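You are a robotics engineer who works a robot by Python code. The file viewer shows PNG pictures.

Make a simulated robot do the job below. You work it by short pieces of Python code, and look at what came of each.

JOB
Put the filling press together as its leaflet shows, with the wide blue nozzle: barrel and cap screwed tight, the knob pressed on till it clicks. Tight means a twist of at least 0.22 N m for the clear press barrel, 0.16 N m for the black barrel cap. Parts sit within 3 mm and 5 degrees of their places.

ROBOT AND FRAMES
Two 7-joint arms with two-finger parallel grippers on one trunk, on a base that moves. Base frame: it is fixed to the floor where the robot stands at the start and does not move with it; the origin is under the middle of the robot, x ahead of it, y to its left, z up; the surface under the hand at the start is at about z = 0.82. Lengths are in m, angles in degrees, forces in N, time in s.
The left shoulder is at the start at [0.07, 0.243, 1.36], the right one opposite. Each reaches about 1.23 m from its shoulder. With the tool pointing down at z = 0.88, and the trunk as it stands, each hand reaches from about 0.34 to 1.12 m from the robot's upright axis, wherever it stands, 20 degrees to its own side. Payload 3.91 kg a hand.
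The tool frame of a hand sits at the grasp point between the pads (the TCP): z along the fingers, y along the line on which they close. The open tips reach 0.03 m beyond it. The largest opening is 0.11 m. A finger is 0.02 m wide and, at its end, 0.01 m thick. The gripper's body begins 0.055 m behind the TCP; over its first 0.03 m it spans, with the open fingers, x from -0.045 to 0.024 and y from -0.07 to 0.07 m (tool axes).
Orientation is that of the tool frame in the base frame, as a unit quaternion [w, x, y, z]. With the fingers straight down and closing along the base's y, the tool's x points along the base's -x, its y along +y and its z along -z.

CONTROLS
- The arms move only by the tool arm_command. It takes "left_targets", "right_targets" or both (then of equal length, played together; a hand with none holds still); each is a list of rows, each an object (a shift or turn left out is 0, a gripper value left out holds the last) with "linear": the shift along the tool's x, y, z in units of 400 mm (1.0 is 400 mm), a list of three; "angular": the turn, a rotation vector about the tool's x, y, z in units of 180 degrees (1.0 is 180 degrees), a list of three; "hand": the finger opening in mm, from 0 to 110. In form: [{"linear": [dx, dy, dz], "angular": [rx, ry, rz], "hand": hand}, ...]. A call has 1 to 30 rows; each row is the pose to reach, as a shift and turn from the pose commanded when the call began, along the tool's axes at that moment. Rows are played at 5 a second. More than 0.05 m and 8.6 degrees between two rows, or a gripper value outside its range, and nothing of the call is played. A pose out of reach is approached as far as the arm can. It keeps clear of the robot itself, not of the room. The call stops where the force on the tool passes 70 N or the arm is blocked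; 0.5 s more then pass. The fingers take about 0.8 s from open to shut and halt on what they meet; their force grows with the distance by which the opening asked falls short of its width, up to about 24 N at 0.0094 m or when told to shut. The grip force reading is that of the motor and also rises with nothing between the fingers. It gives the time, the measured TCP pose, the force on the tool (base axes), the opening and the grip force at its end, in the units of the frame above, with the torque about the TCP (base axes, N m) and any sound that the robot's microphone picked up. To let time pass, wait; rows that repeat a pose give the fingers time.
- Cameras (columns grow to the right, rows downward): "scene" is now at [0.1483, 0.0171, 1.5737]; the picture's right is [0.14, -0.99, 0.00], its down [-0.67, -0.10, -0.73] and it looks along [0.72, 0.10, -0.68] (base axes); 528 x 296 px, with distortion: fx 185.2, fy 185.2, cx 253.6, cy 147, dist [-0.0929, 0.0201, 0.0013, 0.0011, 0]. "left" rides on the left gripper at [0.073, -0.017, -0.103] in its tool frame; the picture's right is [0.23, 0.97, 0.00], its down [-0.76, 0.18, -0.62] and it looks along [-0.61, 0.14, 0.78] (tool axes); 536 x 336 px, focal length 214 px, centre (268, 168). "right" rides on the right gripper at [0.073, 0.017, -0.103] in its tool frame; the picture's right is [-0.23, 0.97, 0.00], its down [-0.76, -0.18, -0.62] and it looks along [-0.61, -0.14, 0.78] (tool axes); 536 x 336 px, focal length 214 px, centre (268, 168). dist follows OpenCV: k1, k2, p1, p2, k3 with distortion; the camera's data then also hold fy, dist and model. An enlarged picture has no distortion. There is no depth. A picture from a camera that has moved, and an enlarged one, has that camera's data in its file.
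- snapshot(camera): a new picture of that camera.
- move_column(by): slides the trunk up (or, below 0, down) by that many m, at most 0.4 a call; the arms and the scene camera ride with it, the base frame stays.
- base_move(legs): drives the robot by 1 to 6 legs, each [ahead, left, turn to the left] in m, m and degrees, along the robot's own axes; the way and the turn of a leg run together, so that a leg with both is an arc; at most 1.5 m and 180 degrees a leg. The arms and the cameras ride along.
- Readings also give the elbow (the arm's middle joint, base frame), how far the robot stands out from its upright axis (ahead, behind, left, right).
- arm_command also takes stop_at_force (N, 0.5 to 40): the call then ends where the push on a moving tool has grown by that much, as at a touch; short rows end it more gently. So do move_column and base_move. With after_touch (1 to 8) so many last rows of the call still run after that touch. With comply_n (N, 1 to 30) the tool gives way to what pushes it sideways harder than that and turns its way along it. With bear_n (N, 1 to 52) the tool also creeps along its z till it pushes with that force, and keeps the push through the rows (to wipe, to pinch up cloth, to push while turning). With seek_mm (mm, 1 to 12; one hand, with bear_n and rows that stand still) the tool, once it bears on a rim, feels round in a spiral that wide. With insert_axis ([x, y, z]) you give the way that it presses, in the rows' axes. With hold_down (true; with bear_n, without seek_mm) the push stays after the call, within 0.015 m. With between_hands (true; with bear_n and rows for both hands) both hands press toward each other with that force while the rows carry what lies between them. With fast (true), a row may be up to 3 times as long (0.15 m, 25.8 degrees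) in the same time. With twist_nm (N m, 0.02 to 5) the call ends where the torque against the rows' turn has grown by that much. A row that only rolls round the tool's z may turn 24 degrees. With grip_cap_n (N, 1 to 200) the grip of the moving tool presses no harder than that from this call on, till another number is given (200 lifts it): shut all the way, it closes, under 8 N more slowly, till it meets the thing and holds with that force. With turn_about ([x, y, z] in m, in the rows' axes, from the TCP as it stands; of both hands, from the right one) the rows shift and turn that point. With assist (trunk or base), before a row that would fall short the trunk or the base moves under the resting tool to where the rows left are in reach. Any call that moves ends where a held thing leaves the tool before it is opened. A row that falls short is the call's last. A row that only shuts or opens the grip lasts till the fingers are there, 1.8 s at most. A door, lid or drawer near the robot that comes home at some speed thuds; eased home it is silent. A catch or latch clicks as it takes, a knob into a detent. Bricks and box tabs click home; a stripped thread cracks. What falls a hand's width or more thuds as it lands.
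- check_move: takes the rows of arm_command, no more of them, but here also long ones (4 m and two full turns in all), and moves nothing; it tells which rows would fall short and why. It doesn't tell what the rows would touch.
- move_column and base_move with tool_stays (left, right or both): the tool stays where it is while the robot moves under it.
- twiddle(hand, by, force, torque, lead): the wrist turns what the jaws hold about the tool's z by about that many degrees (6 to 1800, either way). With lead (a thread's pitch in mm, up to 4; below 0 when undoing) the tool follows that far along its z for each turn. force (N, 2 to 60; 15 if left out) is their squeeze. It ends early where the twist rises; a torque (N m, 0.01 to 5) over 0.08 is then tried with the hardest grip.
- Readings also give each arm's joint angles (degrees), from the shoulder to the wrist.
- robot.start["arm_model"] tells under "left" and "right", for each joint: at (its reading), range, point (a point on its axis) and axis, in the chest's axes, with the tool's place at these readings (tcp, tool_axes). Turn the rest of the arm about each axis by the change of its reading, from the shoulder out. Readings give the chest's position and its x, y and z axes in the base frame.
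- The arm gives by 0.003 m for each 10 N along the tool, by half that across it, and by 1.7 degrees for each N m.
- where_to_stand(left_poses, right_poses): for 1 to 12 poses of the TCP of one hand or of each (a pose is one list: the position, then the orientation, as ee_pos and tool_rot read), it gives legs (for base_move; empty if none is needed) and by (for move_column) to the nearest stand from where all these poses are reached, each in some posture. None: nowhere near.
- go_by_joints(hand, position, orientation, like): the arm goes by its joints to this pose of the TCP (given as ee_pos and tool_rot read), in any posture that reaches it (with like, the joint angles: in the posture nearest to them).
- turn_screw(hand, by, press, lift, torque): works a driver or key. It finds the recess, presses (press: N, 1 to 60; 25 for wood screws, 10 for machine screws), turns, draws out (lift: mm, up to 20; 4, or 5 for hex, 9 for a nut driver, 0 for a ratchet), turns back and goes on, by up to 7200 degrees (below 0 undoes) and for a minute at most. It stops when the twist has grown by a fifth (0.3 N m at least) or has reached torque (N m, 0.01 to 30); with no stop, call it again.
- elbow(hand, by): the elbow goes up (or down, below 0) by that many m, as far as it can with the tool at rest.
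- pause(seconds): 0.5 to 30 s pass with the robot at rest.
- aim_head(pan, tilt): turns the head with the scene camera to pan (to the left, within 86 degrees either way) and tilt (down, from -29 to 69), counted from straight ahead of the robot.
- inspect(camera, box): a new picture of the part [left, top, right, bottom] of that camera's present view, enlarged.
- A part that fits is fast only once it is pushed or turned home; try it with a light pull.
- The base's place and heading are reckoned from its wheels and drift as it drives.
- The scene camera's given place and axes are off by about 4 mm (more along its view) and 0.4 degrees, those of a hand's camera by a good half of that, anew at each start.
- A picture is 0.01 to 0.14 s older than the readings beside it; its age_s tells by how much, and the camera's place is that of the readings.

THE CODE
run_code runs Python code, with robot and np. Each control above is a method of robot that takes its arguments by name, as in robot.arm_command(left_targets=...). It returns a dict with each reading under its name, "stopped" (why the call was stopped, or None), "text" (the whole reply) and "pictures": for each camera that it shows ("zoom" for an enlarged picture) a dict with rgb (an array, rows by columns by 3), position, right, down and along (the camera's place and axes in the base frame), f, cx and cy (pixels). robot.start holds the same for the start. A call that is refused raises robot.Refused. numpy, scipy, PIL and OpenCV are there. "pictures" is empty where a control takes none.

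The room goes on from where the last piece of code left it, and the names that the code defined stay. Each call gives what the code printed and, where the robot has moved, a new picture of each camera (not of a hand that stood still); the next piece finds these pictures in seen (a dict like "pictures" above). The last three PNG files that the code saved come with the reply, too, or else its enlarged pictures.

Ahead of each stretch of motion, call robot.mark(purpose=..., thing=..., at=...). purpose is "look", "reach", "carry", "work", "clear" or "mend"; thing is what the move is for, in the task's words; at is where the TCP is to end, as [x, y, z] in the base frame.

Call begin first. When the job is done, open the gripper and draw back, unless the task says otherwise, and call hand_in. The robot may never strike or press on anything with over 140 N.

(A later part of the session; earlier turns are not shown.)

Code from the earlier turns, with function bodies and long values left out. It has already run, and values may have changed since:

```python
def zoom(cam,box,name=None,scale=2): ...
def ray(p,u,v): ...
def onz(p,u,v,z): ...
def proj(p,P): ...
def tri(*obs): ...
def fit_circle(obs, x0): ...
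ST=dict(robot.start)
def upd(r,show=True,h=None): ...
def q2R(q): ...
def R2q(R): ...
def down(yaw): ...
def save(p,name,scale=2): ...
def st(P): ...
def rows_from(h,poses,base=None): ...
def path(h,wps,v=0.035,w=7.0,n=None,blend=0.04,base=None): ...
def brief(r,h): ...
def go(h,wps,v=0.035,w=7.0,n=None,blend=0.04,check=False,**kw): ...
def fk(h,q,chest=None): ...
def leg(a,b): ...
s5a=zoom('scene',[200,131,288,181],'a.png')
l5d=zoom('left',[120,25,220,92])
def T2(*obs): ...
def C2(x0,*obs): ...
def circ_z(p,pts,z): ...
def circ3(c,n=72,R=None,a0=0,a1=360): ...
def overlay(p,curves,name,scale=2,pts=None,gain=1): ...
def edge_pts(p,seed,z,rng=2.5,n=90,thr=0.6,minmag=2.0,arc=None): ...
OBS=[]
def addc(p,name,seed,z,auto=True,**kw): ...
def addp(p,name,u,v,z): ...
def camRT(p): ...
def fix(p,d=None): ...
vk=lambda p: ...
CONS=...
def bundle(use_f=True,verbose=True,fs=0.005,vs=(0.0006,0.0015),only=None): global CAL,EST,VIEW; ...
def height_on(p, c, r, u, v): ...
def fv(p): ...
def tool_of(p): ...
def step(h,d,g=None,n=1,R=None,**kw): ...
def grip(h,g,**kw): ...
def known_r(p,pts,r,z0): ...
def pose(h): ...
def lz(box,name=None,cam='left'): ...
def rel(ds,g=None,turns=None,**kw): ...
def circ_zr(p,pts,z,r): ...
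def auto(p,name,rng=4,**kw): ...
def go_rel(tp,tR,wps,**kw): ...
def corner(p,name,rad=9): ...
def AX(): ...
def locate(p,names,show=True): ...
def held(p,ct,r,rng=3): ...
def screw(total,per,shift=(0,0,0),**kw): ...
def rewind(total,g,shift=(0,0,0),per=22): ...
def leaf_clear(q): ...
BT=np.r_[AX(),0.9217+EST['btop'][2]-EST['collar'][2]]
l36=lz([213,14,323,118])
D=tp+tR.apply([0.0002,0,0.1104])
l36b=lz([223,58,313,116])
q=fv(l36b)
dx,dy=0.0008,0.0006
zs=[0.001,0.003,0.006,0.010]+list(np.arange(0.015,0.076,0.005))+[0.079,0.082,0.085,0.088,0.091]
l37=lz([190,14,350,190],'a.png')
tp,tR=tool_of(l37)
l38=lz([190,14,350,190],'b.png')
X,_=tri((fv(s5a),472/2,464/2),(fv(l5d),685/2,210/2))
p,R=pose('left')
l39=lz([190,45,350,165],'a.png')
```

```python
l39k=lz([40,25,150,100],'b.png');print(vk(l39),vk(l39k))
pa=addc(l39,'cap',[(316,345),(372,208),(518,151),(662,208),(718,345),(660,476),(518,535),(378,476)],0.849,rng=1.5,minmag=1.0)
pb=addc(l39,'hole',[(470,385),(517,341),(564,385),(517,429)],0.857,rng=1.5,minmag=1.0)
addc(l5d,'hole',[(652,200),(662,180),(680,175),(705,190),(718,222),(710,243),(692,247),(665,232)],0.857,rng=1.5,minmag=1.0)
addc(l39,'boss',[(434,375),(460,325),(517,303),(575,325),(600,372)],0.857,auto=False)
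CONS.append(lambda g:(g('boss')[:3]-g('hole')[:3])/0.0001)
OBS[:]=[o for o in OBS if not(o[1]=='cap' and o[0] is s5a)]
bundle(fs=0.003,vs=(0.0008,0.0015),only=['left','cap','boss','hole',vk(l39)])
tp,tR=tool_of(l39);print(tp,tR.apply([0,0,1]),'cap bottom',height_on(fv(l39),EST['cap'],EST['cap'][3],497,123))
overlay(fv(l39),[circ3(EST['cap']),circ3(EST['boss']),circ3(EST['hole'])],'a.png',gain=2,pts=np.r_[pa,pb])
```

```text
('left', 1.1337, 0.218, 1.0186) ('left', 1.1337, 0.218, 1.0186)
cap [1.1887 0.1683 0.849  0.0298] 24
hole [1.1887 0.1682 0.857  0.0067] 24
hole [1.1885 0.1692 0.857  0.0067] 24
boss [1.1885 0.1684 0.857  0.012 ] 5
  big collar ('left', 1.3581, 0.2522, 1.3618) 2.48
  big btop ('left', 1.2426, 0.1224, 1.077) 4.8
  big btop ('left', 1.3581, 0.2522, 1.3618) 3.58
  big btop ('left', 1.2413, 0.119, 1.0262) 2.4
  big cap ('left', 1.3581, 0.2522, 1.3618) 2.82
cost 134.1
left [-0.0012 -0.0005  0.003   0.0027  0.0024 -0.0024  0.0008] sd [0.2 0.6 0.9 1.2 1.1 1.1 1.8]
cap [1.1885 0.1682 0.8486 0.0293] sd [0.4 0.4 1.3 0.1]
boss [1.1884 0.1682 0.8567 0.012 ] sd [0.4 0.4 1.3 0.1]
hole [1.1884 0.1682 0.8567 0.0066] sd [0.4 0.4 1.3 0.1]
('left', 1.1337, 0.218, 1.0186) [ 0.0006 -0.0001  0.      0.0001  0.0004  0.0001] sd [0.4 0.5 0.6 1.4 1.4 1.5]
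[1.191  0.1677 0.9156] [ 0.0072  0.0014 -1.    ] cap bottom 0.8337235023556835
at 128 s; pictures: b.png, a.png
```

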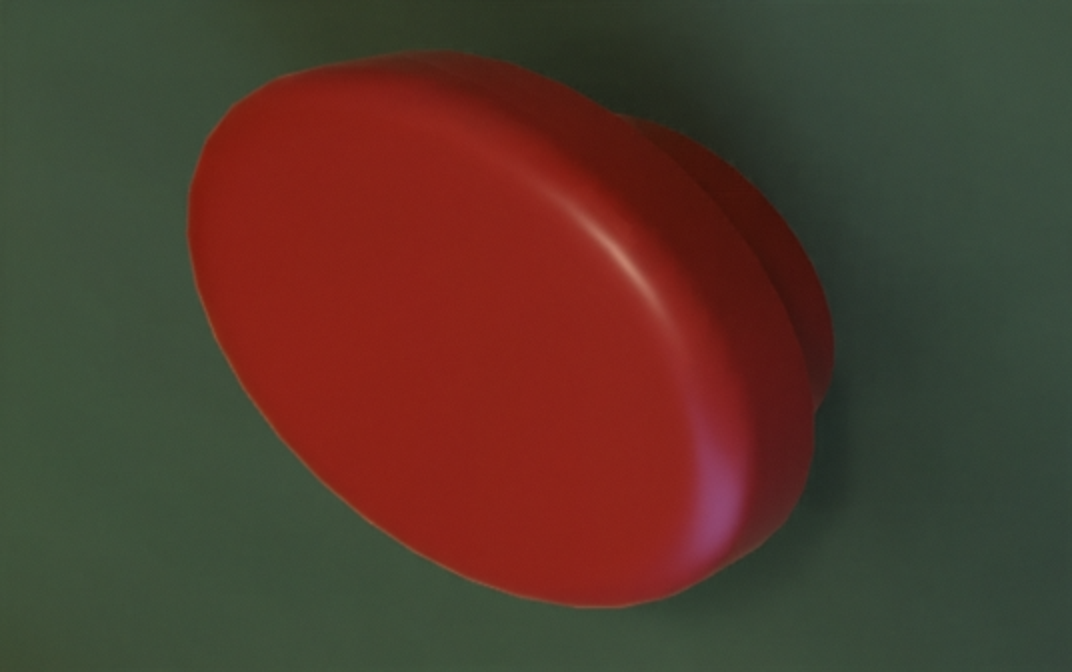

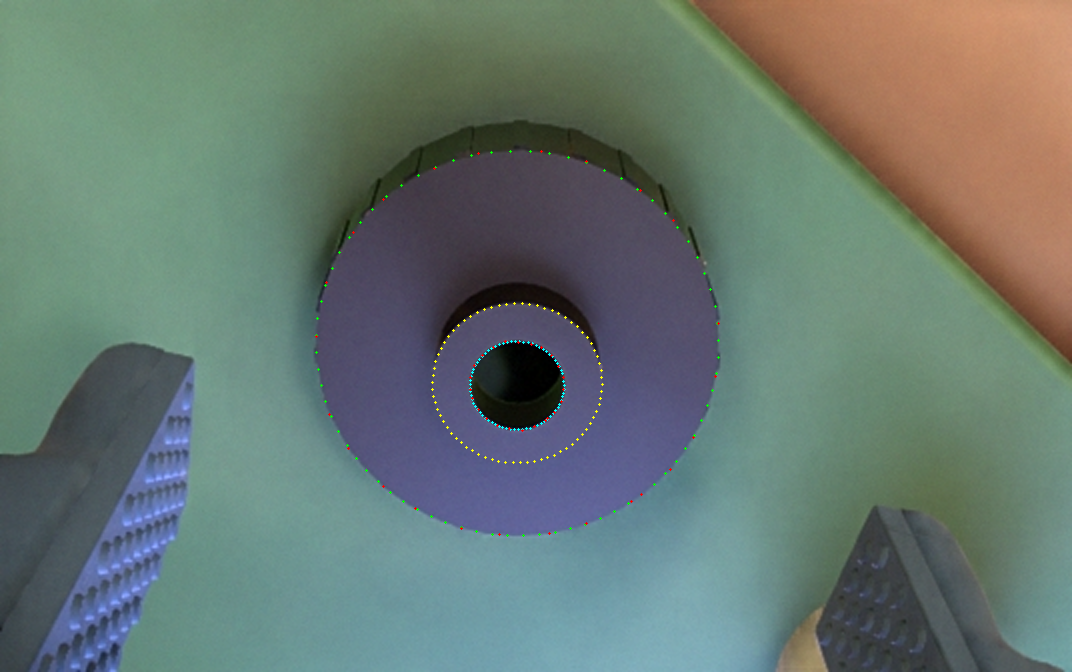

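```python
r=go_rel(tp,tR,[([1.1887,0.1677,0.895],down(-55),74),([1.1887,0.1677,0.8672],down(-55),74)],v=0.018,blend=0.01)
l40=lz([190,65,350,185],'a.png');tp,tR=tool_of(l40)
Cp,pts=held(l40,tR.inv().apply(EST['cap'][:3]-tp),EST['cap'][3],rng=5)
overlay(l40,[],'a.png',pts=pts,gain=1.8)
q=fv(l38);print('rod top after release',circ_z(q,[(498,579),(508,560),(532,553),(556,560),(567,579),(556,598),(532,605),(508,598)],1.0512))
```

```text
left t 129.8 pos [1.1885 0.1673 0.8679] yaw -54.9 z-axis [-0.0004  0.0015 -1.    ] F [0.0, 0.5, 0.3] T [0.03, -0.02, 0.02] w 0.0743 gf 0.1 
  q [29.4, 25.8, -54.1, 94.8, 38.3, -92.3, 95.9] elb [1.6195, 0.4398, 1.0719] stopped: None
  > left joints allow a turn about the tool's z of: [290.0, -110.0]
  > stops so far: 1
held: at z [1.1874 0.1686 0.8486 0.0291] by size [1.1877 0.1683 0.8478] in tool [ 0.0012 -0.      0.0201] 81 tool [1.1885 0.1673 0.8679] [-0.0004  0.0015 -1.    ]
rod top after release [ 0.9186 -0.0008  1.0512  0.0051]
at 130 s; pictures: scene, left, a.png
```

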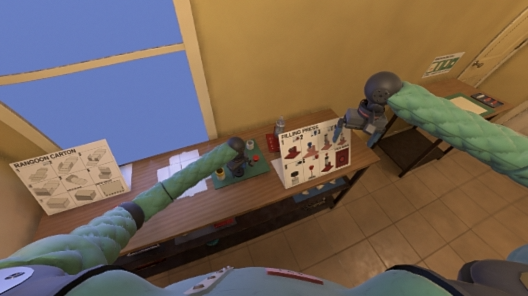

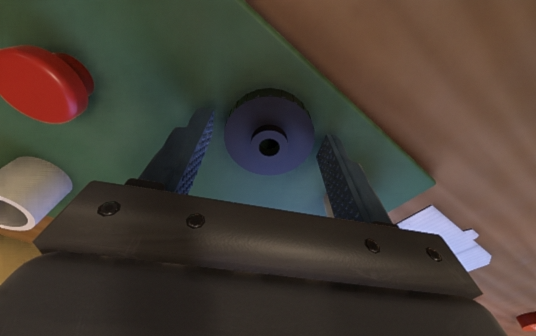

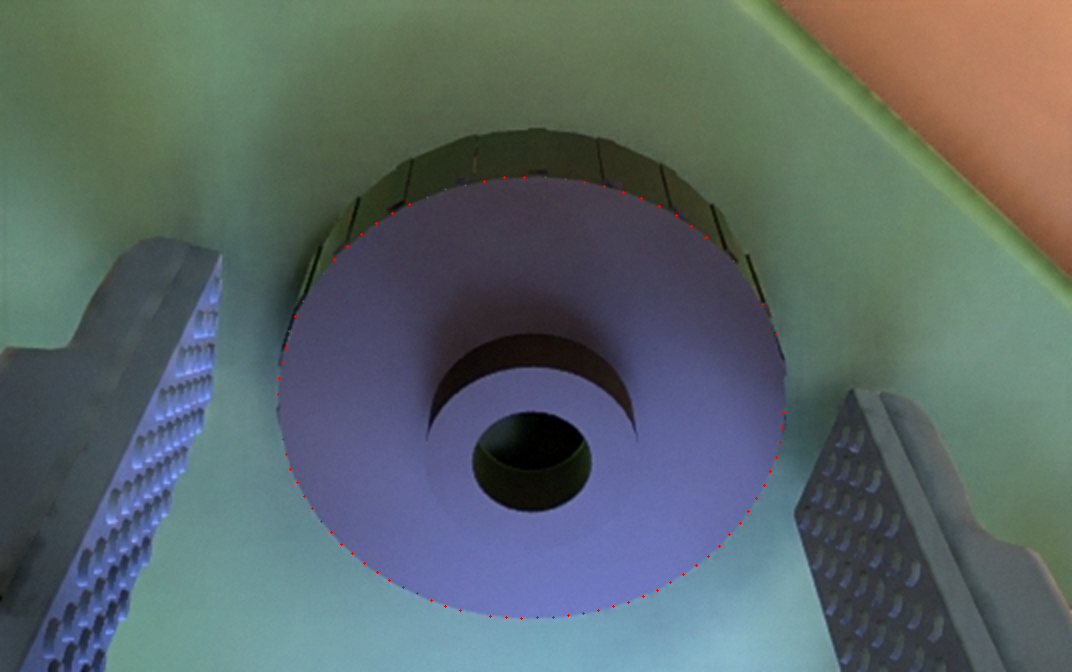

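```python
l=[0.0005/0.4,0,0.0015/0.4]
r=upd(robot.arm_command(left_targets=[{'linear':l,'hand':70}]),False)
r=grip('left',45)
if 0.054<ST['left_width']<0.063:
    robot.mark(purpose='carry',thing='black barrel cap',at=[0.9197,-0.0012,1.036])
    p,R=pose('left')
    r=go('left',[([p[0],p[1],0.96],down(-52)),([1.10,0.025,1.105],down(-10)),([0.965,0.0,1.105],down(10))],v=0.032,blend=0.05)
    l41=lz([190,10,350,185],'a.png');s41=lz([235,95,323,145],'c.png',cam='scene');print(leaf_clear(ST['left_joint angles']))
```

```text
left t 131.3 pos [1.1872 0.1685 0.8673] yaw -55.0 z-axis [-0.0006 -0.0027 -1.    ] F [-0.3, 2.0, 1.1] T [0.1, 0.0, -0.01] w 0.0573 gf 23.8 
  q [29.3, 25.7, -54.2, 94.8, 37.9, -92.1, 96.0] elb [1.6199, 0.4386, 1.0692] stopped: None
  > left_mean force: [-0.02, -0.05, 0.98]
  > right_mean force: [-0.14, 0.16, 0.1]
  > left joints allow a turn about the tool's z of: [290.0, -110.0]
  > stops so far: 1
left t 135.7 pos [0.9671 0.0007 1.1047] yaw 9.9 z-axis [-0.0027  0.0052 -1.    ] F [-0.4, -0.3, -0.6] T [-0.01, -0.02, 0.0] w 0.0573 gf 24.0 
  q [54.0, 2.2, -49.1, 69.3, 40.7, -105.2, 156.9] elb [1.3713, 0.2982, 1.1986] stopped: None
  > left joints allow a turn about the tool's z of: [340.0, -30.0]
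  > stops so far: 1
(np.float64(0.2170244809183312), array([0.9644, 0.0096, 1.1143]))
at 136 s; pictures: scene, left, a.png, c.png
```

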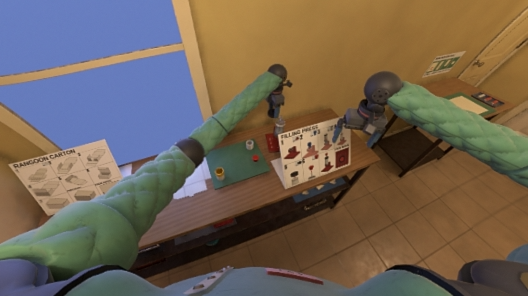

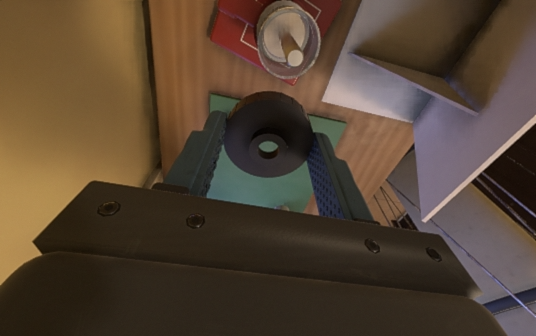

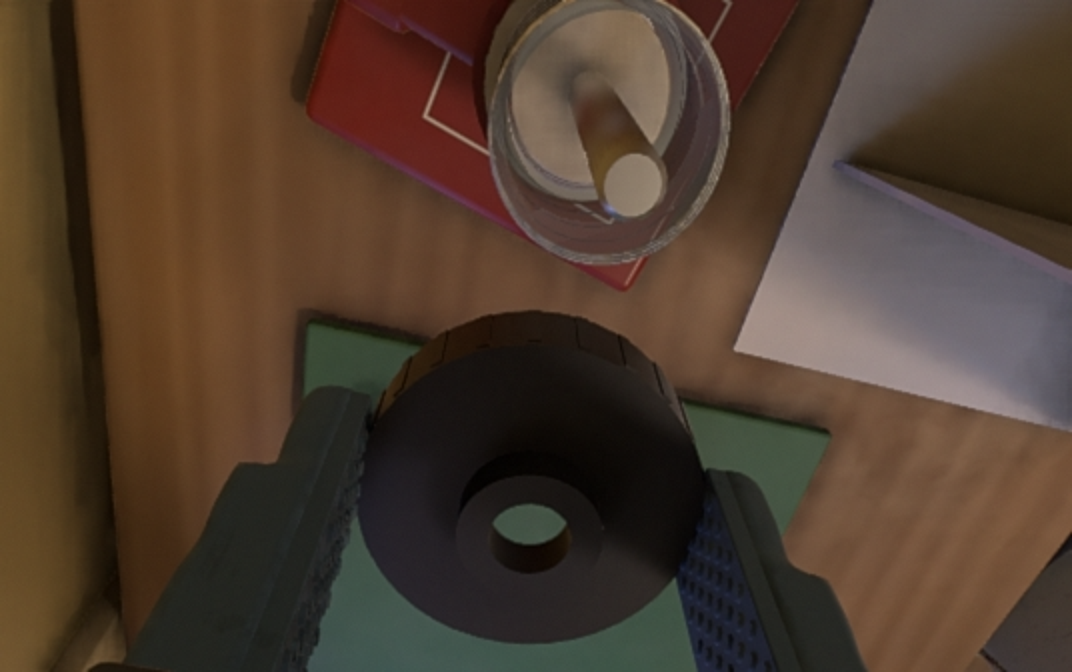

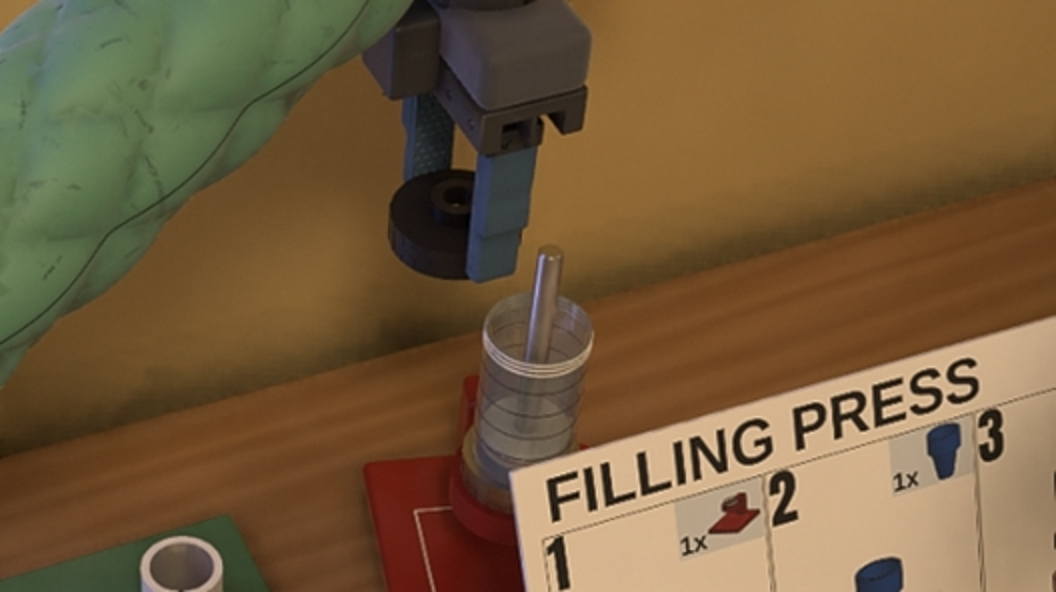

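```python
l42=lz([215,0,355,88]);U=locate(l42,['sq0','sq2']);q=fv(l42);tp,tR=tool_of(l42);print(vk(l41),vk(l42),tp,tR.apply([0,0,1]))
c=circ_z(fv(l41),[(604,190),(633,153),(661,184),(632,218)],1.0512)
pts,c=edge_pts(q,c,1.0512,rng=2);print('rod',c,len(pts));ROD=c
overlay(q,[circ3([*BT,0.0254]),circ3([*AX(),0.938,0.0219])],'a.png',pts=pts)
l42b=lz([190,65,350,185]);Cp,p1=held(l42b,[0.0007,0,0.0188],EST['cap'][3],rng=3);Hh,p2=held(l42b,[0.0007,0,0.0107],EST['hole'][3],rng=3)
overlay(l42b,[],'b.png',pts=np.r_[p1,p2],gain=2.2)
```

```text
view [-0.0003 -0.0007 -0.0005  0.0012 -0.0005  0.0001] res [ 0.1  0.2 -0.2 -0.4]
('left', 0.8974, -0.029, 1.208) ('left', 0.8974, -0.029, 1.208) [0.9663 0.     1.1045] [-0.0037  0.0045 -1.    ]
rod [ 0.9193 -0.0011  1.0512  0.0049] 88
held: at z [ 0.9663 -0.0001  1.0857  0.0293] by size [ 0.9663 -0.0001  1.0857] in tool [-0.     -0.0002  0.0189] 58 tool [0.9663 0.     1.1045] [-0.0037  0.0045 -1.    ]
held: at z [ 0.9664 -0.0003  1.0938  0.0067] by size [ 0.9657 -0.0006  1.095 ] in tool [ 0.0007 -0.0006  0.0095] 77 tool [0.9663 0.     1.1045] [-0.0037  0.0045 -1.    ]
at 136 s; pictures: a.png, b.png
```

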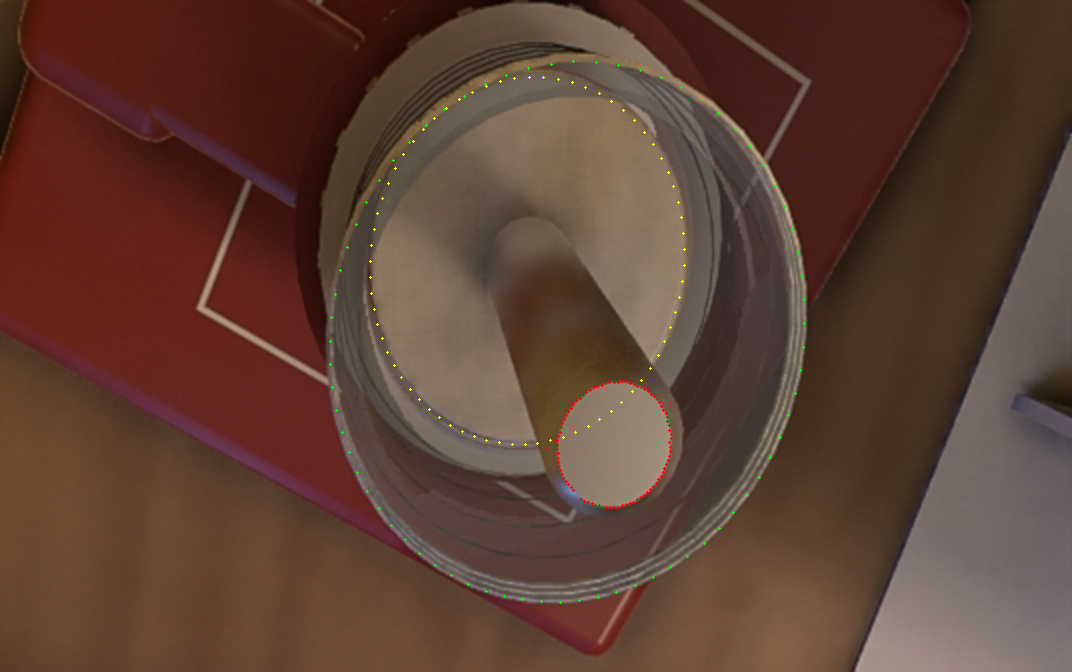

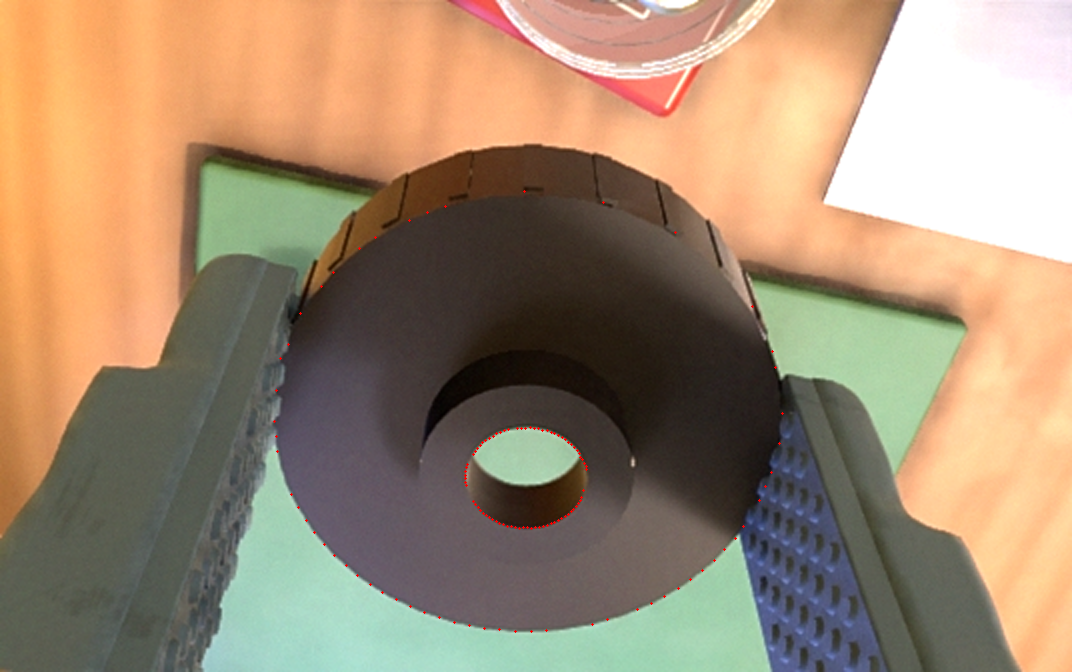

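```python
r=go_rel(tp,tR,[([0.9194,-0.001,1.102],down(12)),([0.9194,-0.001,1.079],down(12))],v=0.016,blend=0.012)
l43=lz([180,10,360,140]);U=locate(l43,['sq0','sq2','sq3']);q=fv(l43);tp,tR=tool_of(l43)
Cp=tp+tR.apply([0,-0.0002,0.0189]);print(tp,tR.apply([0,0,1]),'offset rod',ROD[:2]-Cp[:2],'axis',AX()-Cp[:2])
overlay(q,[circ3([*BT,0.0254]),circ3([*AX(),0.9217,0.0296])],'a.png')
```

```text
left t 137.4 pos [ 0.9209 -0.0023  1.0805] yaw 12.0 z-axis [ 0.0012 -0.0015 -1.    ] F [-0.2, -0.7, 0.3] T [0.01, 0.01, -0.03] w 0.0573 gf 24.2 
  q [55.1, -2.3, -50.6, 61.9, 38.9, -101.3, 158.5] elb [1.3279, 0.2999, 1.2066] stopped: None
  > left joints allow a turn about the tool's z of: [340.0, -30.0]
  > stops so far: 1
view [ 0.0009 -0.0008 -0.0003  0.0011  0.0009  0.0006] res [ 0.1 -0.2  0.1 -0.3  0.2  0.1]
[ 0.9196 -0.0018  1.0802] [-0.0002 -0.001  -1.    ] offset rod [-0.0003  0.0009] axis [0.0001 0.0007]
at 137 s; pictures: scene, left, a.png
```

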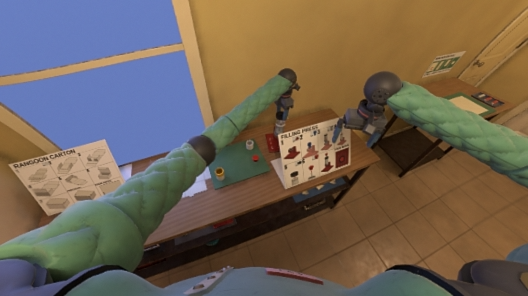

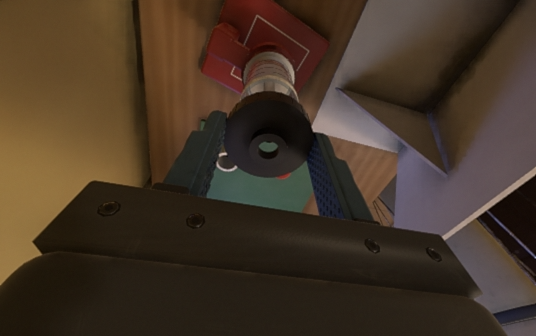

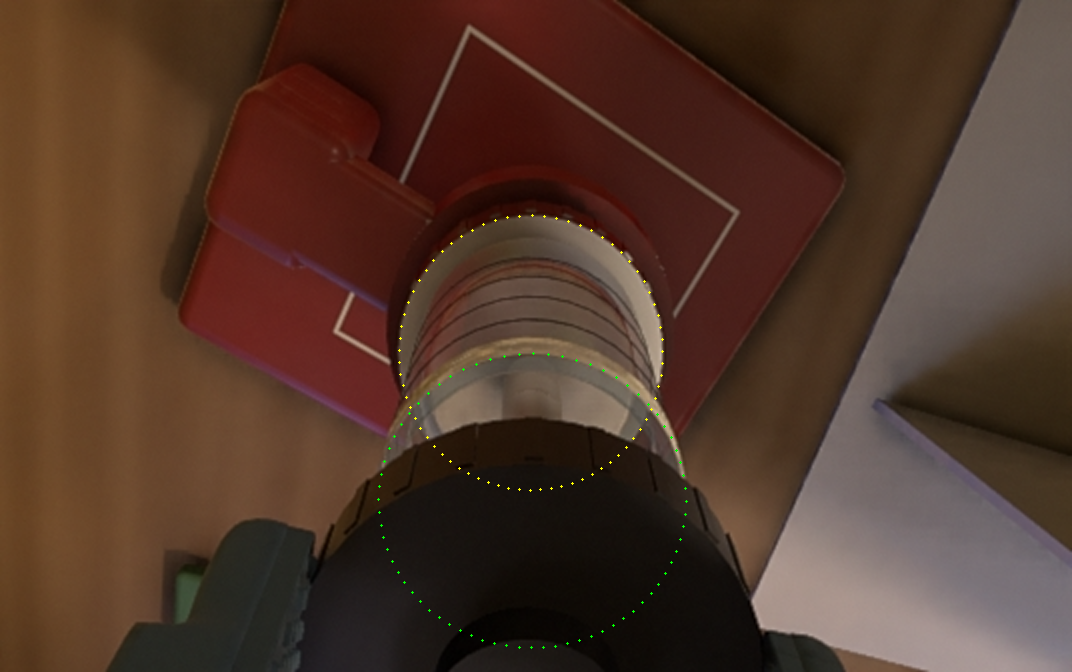

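```python
dx,dy=0.0,0.0008
zs=[0.002,0.005,0.008,0.012,0.017,0.022,0.027,0.032,0.036,0.039,0.042,0.045,0.048,0.051]
r=rel([[dx,dy,-z] for z in zs],stop_at_force=5)
l44=lz([180,10,360,140]);U=locate(l44,['sq0','sq2','sq3']);tp,tR=tool_of(l44)
l44b=lz([190,65,350,195]);Cp,p1=held(l44b,[0.0,-0.0002,0.0189],EST['cap'][3],rng=3);print('axis',AX()-Cp[:2])
overlay(l44b,[],'b.png',pts=p1,gain=2.0);s44=lz([235,95,323,145],'c.png',cam='scene')
```

```text
left t 140.4 pos [ 0.9207 -0.0005  1.038 ] yaw 11.9 z-axis [-0.0003 -0.0038 -1.    ] F [0.0, -2.2, 0.4] T [-0.1, 0.06, 0.04] w 0.0573 gf 24.0 
  q [53.3, -2.8, -51.0, 59.5, 37.2, -98.0, 157.4] elb [1.326, 0.3097, 1.1898] stopped: stopped in row 12 (left hand): the force on the tool changed by as much as was asked; the commanded pose now lies on the row's line, as far along as the tool got
  > left joints allow a turn about the tool's z of: [340.0, -30.0]
  > stops so far: 1
  > stopped in row 12 (left hand): the force on the tool changed by as much as was asked; the commanded pose now lies on the row's line, as far along as the tool got
  pic pose [ 0.9207 -0.0005  1.038 ] [-0.0003 -0.0038 -1.    ]
view [-0.0002 -0.0008 -0.0008  0.0012 -0.0001 -0.0003] res [ 0.4 -0.4 -0.3  0.1 -0.2 -0.1]
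held: at z [ 0.9196 -0.0017  1.0191  0.0293] by size [ 0.9197 -0.0017  1.0191] in tool [ 0.0001 -0.0003  0.019 ] 56 tool [ 0.9197 -0.0013  1.038 ] [-0.0012 -0.0046 -1.    ]
axis [0.     0.0004]
at 140 s; pictures: scene, left, b.png, c.png
```

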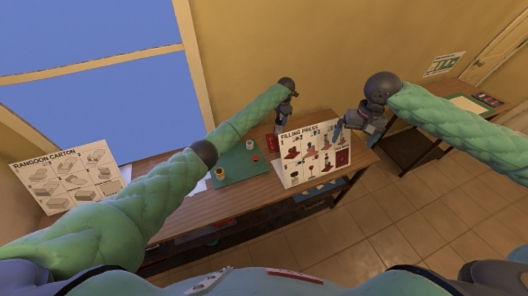

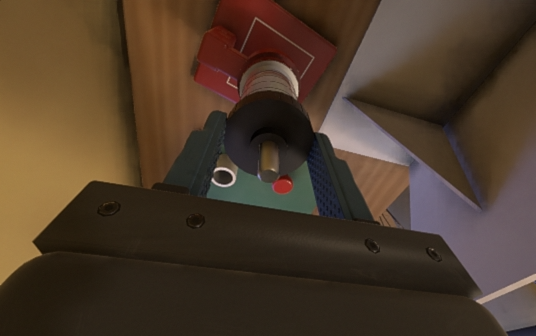

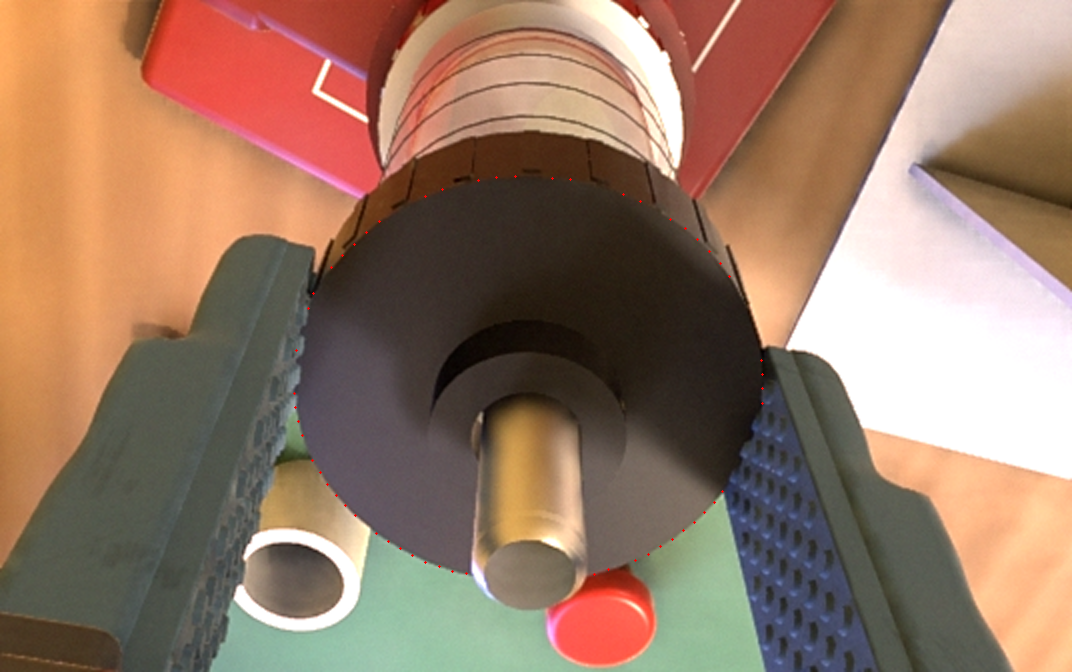

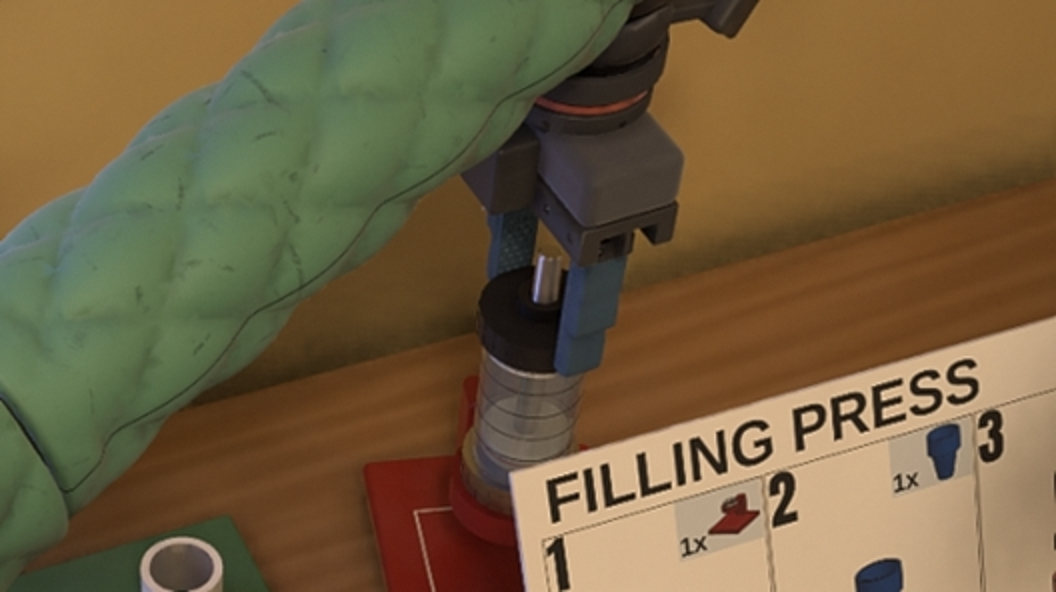

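```python
robot.mark(purpose='work',thing='black barrel cap',at=[0.9197,-0.0012,1.029])
r=screw(324,15,shift=(0,-0.0002,0),bear_n=6,twist_nm=0.14)
l45=lz([170,5,370,150],'a.png');U=locate(l45,['sq2','sq3']);tp,tR=tool_of(l45)
l45b=lz([190,65,350,195]);Cp,p1=held(l45b,[0.0,-0.0002,0.0189],EST['cap'][3],rng=3);print('axis',AX()-Cp[:2])
overlay(l45b,[],'b.png',pts=p1,gain=2.0);s45=lz([235,95,323,145],'c.png',cam='scene')
```

```text
left t 145.3 pos [ 0.9191 -0.0007  1.0363] yaw 48.5 z-axis [ 0.0003 -0.0061 -1.    ] F [2.8, -2.4, 2.3] T [0.0, 0.04, 0.04] w 0.0573 gf 23.7 
  q [68.6, 3.6, -82.7, 59.0, 68.0, -83.4, -155.3] elb [1.3655, 0.2422, 1.3013] stopped: None
  > left joints allow a turn about the tool's z of: [10.0, -350.0]
  > stops so far: 1
view [-0.0004 -0.0004 -0.0001  0.0004 -0.0003 -0.0001] res [ 0.1 -0.2 -0.3  0. ]
held: at z [ 0.9195 -0.0017  1.0172  0.0294] by size [ 0.9194 -0.0017  1.0173] in tool [ 0.0002 -0.0003  0.0188] 59 tool [ 0.9193 -0.0013  1.0361] [ 0.0005 -0.0066 -1.    ]
axis [0.0003 0.0005]
at 145 s; pictures: scene, left, a.png, b.png, c.png
```

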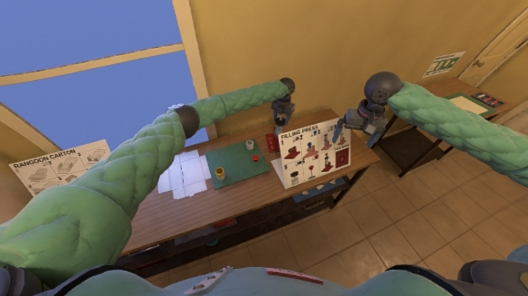

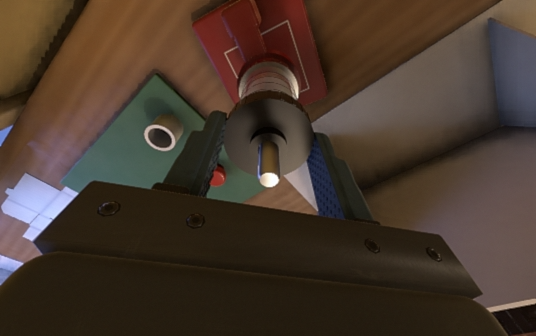

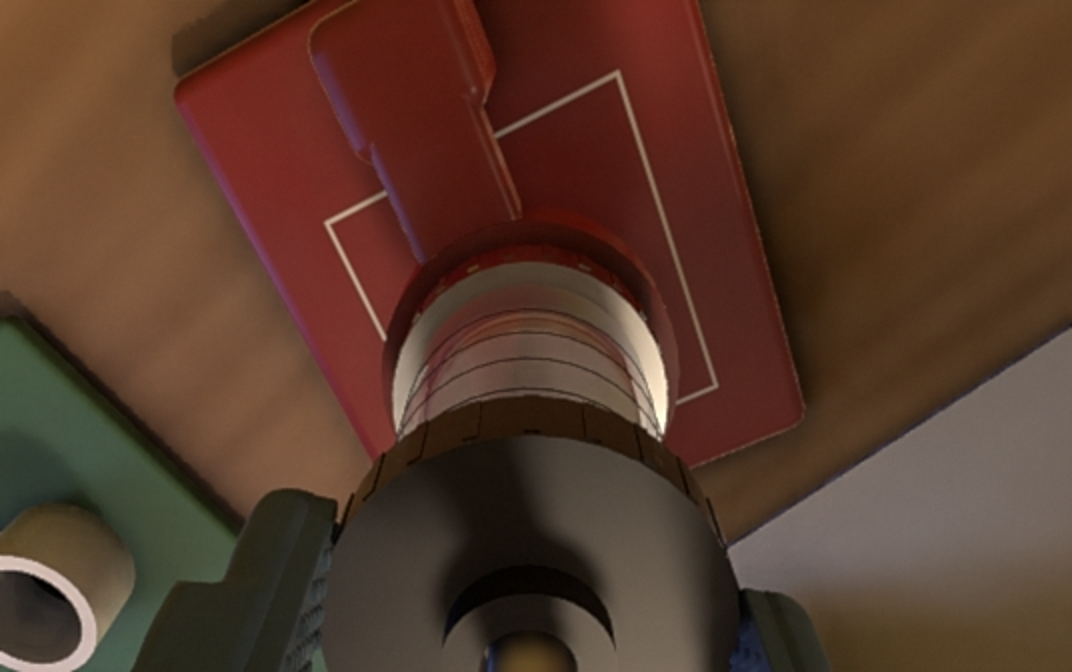

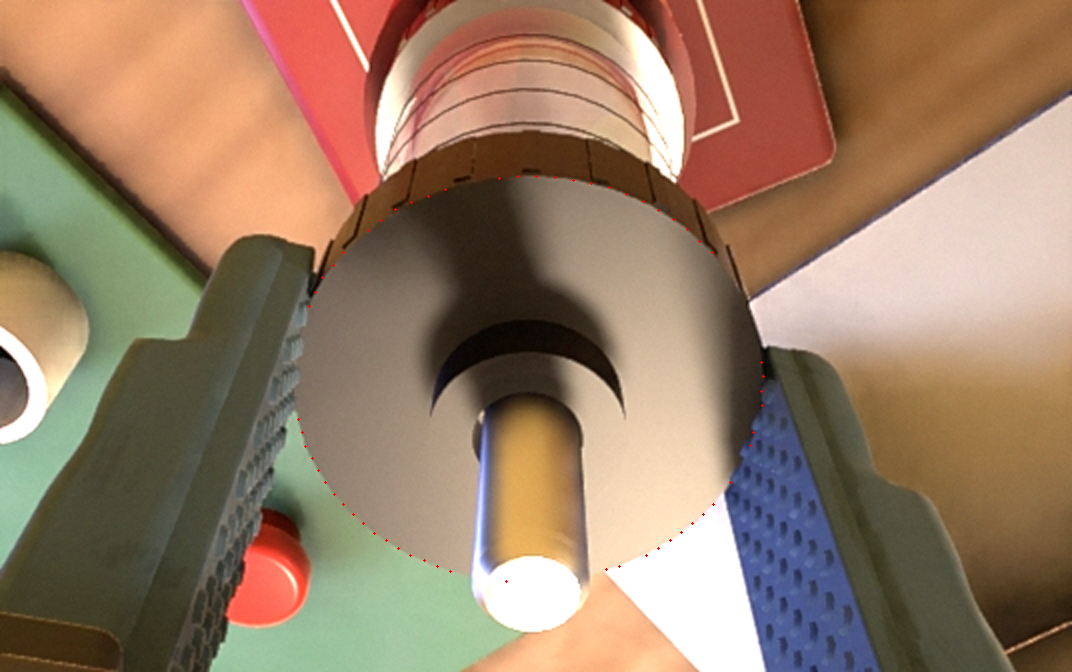

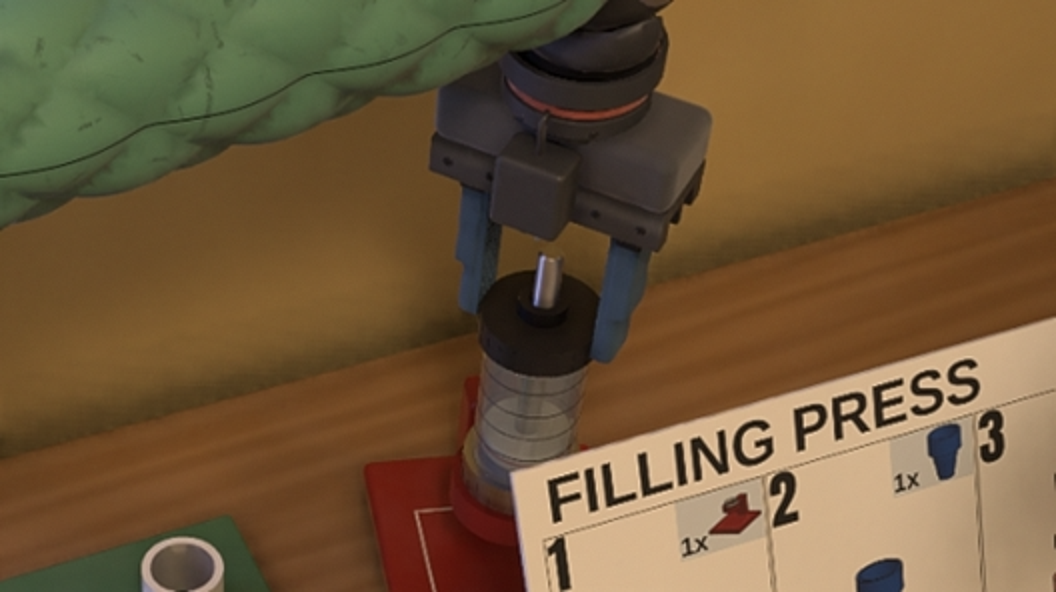

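```python
def capstate(names,zguess):
    a=lz([170,5,370,150]);locate(a,names);tp,tR=tool_of(a)
    b=lz([190,65,350,205]);Cp,p1=held(b,tR.inv().apply(np.r_[AX(),zguess]-tp),EST['cap'][3],rng=5)
    print('axis',AX()-Cp[:2],'leaflet',leaf_clear(ST['left_joint angles'])[0]);overlay(b,[],'b.png',pts=p1,gain=1.6);return Cp,tR.inv().apply(Cp-tp)
r=rewind(324,72,shift=(0.0003,-0.0002,-0.001))
Cp,ct=capstate(['sq0','sq3'],1.017)
if not r['stopped'] and np.linalg.norm(ct[:2]-[0.0004,0])<0.0016:
    r=grip('left',45)
    r=screw(324,12,bear_n=6,twist_nm=0.14)
    Cp,ct=capstate(['sq2','sq3'],1.0145)
    s46=lz([235,95,323,145],'c.png',cam='scene')
```

```text
left t 150.2 pos [ 0.919  -0.0013  1.0318] yaw 12.3 z-axis [-0.003  -0.0013 -1.    ] F [0.3, 0.2, -0.2] T [0.02, 0.0, 0.01] w 0.0722 gf 0.0 
  q [48.5, -7.4, -39.4, 59.1, 24.6, -101.1, 151.6] elb [1.2913, 0.3436, 1.1645] stopped: None
  > left joints allow a turn about the tool's z of: [340.0, -30.0]
  > stops so far: 1
view [ 0.0007  0.0007  0.0004 -0.0009  0.0007  0.0003] res [0.3 0.  0.  0.3]
held: at z [ 0.9191 -0.0019  1.017   0.0292] by size [ 0.9193 -0.0018  1.0165] in tool [ 0.0005 -0.0015  0.0155] 64 tool [ 0.9195 -0.0002  1.032 ] [-0.0025 -0.0002 -1.    ]
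axis [0.0004 0.0005] leaflet 0.13266830367035023
left t 150.8 pos [ 0.9218 -0.0006  1.0336] yaw 12.5 z-axis [ 0.0002 -0.0017 -1.    ] F [1.7, -1.1, 0.2] T [-0.01, -0.02, -0.02] w 0.0577 gf 23.5 
  q [48.6, -7.4, -39.4, 58.9, 24.6, -101.1, 151.6] elb [1.2944, 0.3451, 1.1646] stopped: None
  > left_mean force: [0.46, -0.66, 0.2]
  > right_mean force: [0.06, 0.14, 0.07]
  > left joints allow a turn about the tool's z of: [340.0, -30.0]
  > stops so far: 1
left t 156.6 pos [0.921  0.0004 1.0291] yaw 48.1 z-axis [ 0.0013  0.0028 -1.    ] F [3.4, 2.3, 6.3] T [0.13, -0.05, 0.03] w 0.0579 gf 23.3 
  q [66.1, 3.1, -78.5, 58.3, 64.3, -85.3, -156.9] elb [1.3619, 0.2495, 1.2821] stopped: None
  > left joints allow a turn about the tool's z of: [10.0, -350.0]
  > stops so far: 1
view [ 0.0002 -0.001  -0.0007  0.0012  0.0002  0.0001] res [-0.  -0.1  0.1 -0.4]
held: at z [ 0.9194 -0.0022  1.0145  0.0292] by size [ 0.9196 -0.0018  1.0138] in tool [ 0.0012 -0.0003  0.0152] 58 tool [ 0.9202 -0.0007  1.029 ] [ 0.0005  0.0018 -1.    ]
axis [0.0001 0.0005] leaflet 0.18844244753692357
at 157 s; pictures: scene, left, b.png, c.png
```

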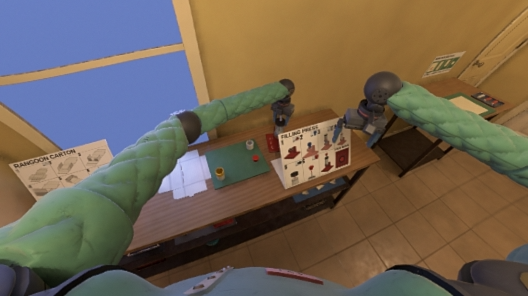

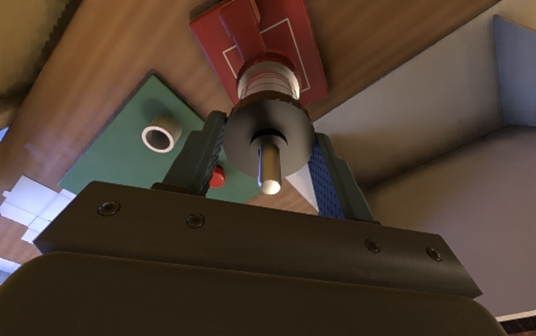

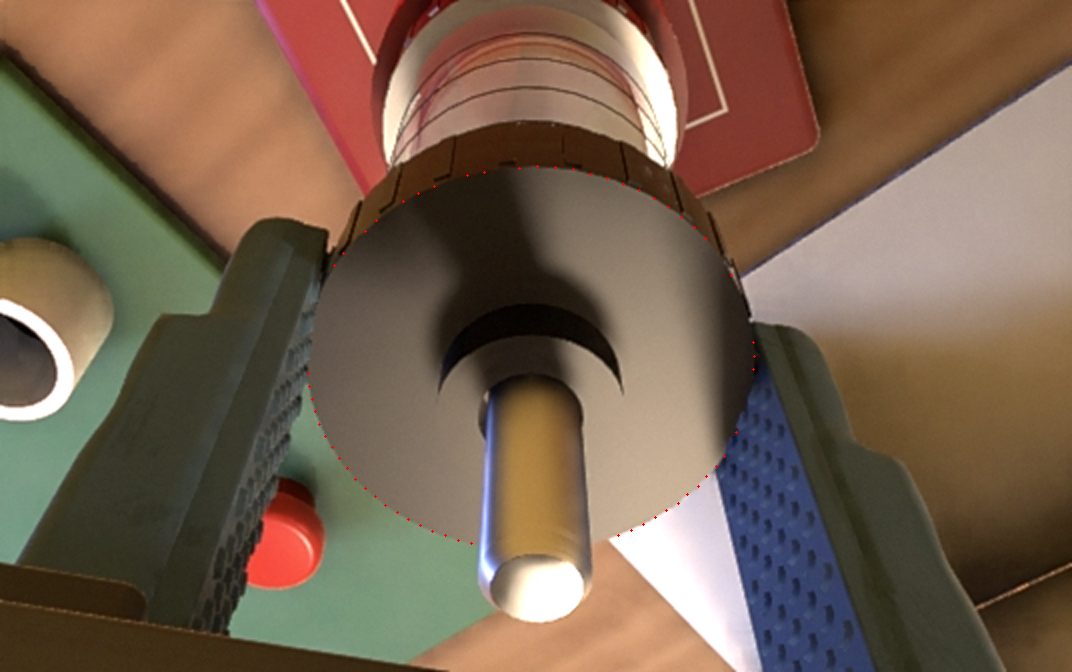

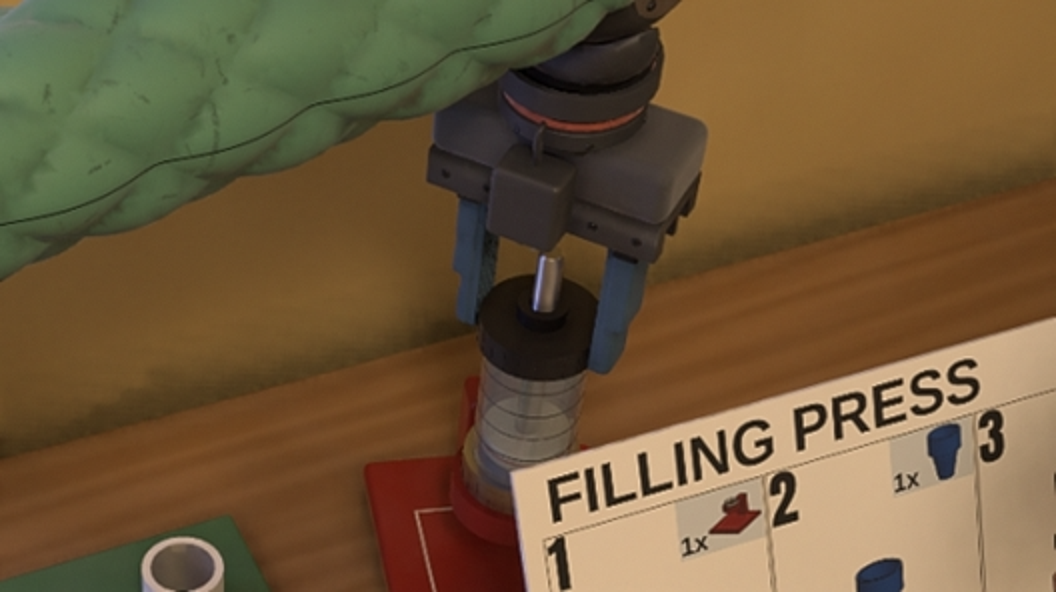

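```python
r=rewind(300,72,shift=(0.0,-0.0003,0.003))
Cp,ct=capstate(['sq0','sq3'],1.014)
if not r['stopped'] and np.linalg.norm(ct[:2]-[0.0004,0])<0.0018:
    r=grip('left',45)
    r=screw(296,9.9,bear_n=6,twist_nm=0.12)
    Cp,ct=capstate(['sq2','sq3'],1.0115)
    s47=lz([235,95,323,145],'c.png',cam='scene')
```

```text
left t 161.3 pos [ 0.9198 -0.0017  1.03  ] yaw -12.0 z-axis [-0.0015  0.     -1.    ] F [0.0, 0.2, 1.0] T [-0.03, 0.02, 0.0] w 0.072 gf 0.0 
  q [47.0, -9.4, -34.9, 58.8, 19.6, -101.9, 124.6] elb [1.2805, 0.3568, 1.1554] stopped: None
  > left joints allow a turn about the tool's z of: [310.0, -50.0]
  > stops so far: 1
view [ 0.0003 -0.0004 -0.0003  0.0005  0.0004 -0.    ] res [ 0.1 -0.4  0.   0.2]
held: at z [ 0.9191 -0.0015  1.014   0.0294] by size [ 0.919  -0.0015  1.0141] in tool [ 0.0002 -0.0001  0.0158] 64 tool [ 0.9193 -0.0014  1.0299] [-0.002   0.0003 -1.    ]
axis [0.0007 0.0002] leaflet 0.12486067500109492
left t 162.1 pos [ 0.9197 -0.0017  1.0301] yaw -12.0 z-axis [ 0.0002  0.0011 -1.    ] F [0.6, 1.2, 0.3] T [0.02, 0.0, 0.04] w 0.0577 gf 24.0 
  q [47.1, -9.4, -34.9, 58.7, 19.6, -101.9, 124.6] elb [1.2805, 0.3568, 1.1554] stopped: None
  > left_mean force: [0.18, 0.5, 0.27]
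  > right_mean force: [0.05, 0.1, -0.04]
  > left joints allow a turn about the tool's z of: [310.0, -50.0]
  > stops so far: 1
left t 168.6 pos [ 0.9203 -0.0005  1.0284] yaw 52.3 z-axis [ 0.0002 -0.0014 -1.    ] F [0.2, -2.0, 4.9] T [-0.02, 0.02, 0.05] w 0.0579 gf 24.6 
  q [64.1, 2.7, -74.7, 58.4, 60.6, -87.1, -153.8] elb [1.3601, 0.2554, 1.2682] stopped: None
  > left joints allow a turn about the tool's z of: [20.0, -340.0]
  > stops so far: 1
view [ 0.0004 -0.0007 -0.0001  0.0007  0.0003  0.0003] res [ 0.4 -0.4 -0.2  0.1]
held: at z [ 0.9196 -0.0011  1.0115  0.0295] by size [ 0.9194 -0.0016  1.0123] in tool [ 0.0006 -0.0003  0.0158] 67 tool [ 0.9196 -0.0009  1.028 ] [-0.0006 -0.0018 -1.    ]
axis [0.0002 0.0003] leaflet 0.18212202553861423
at 169 s; pictures: scene, left, b.png, c.png
```

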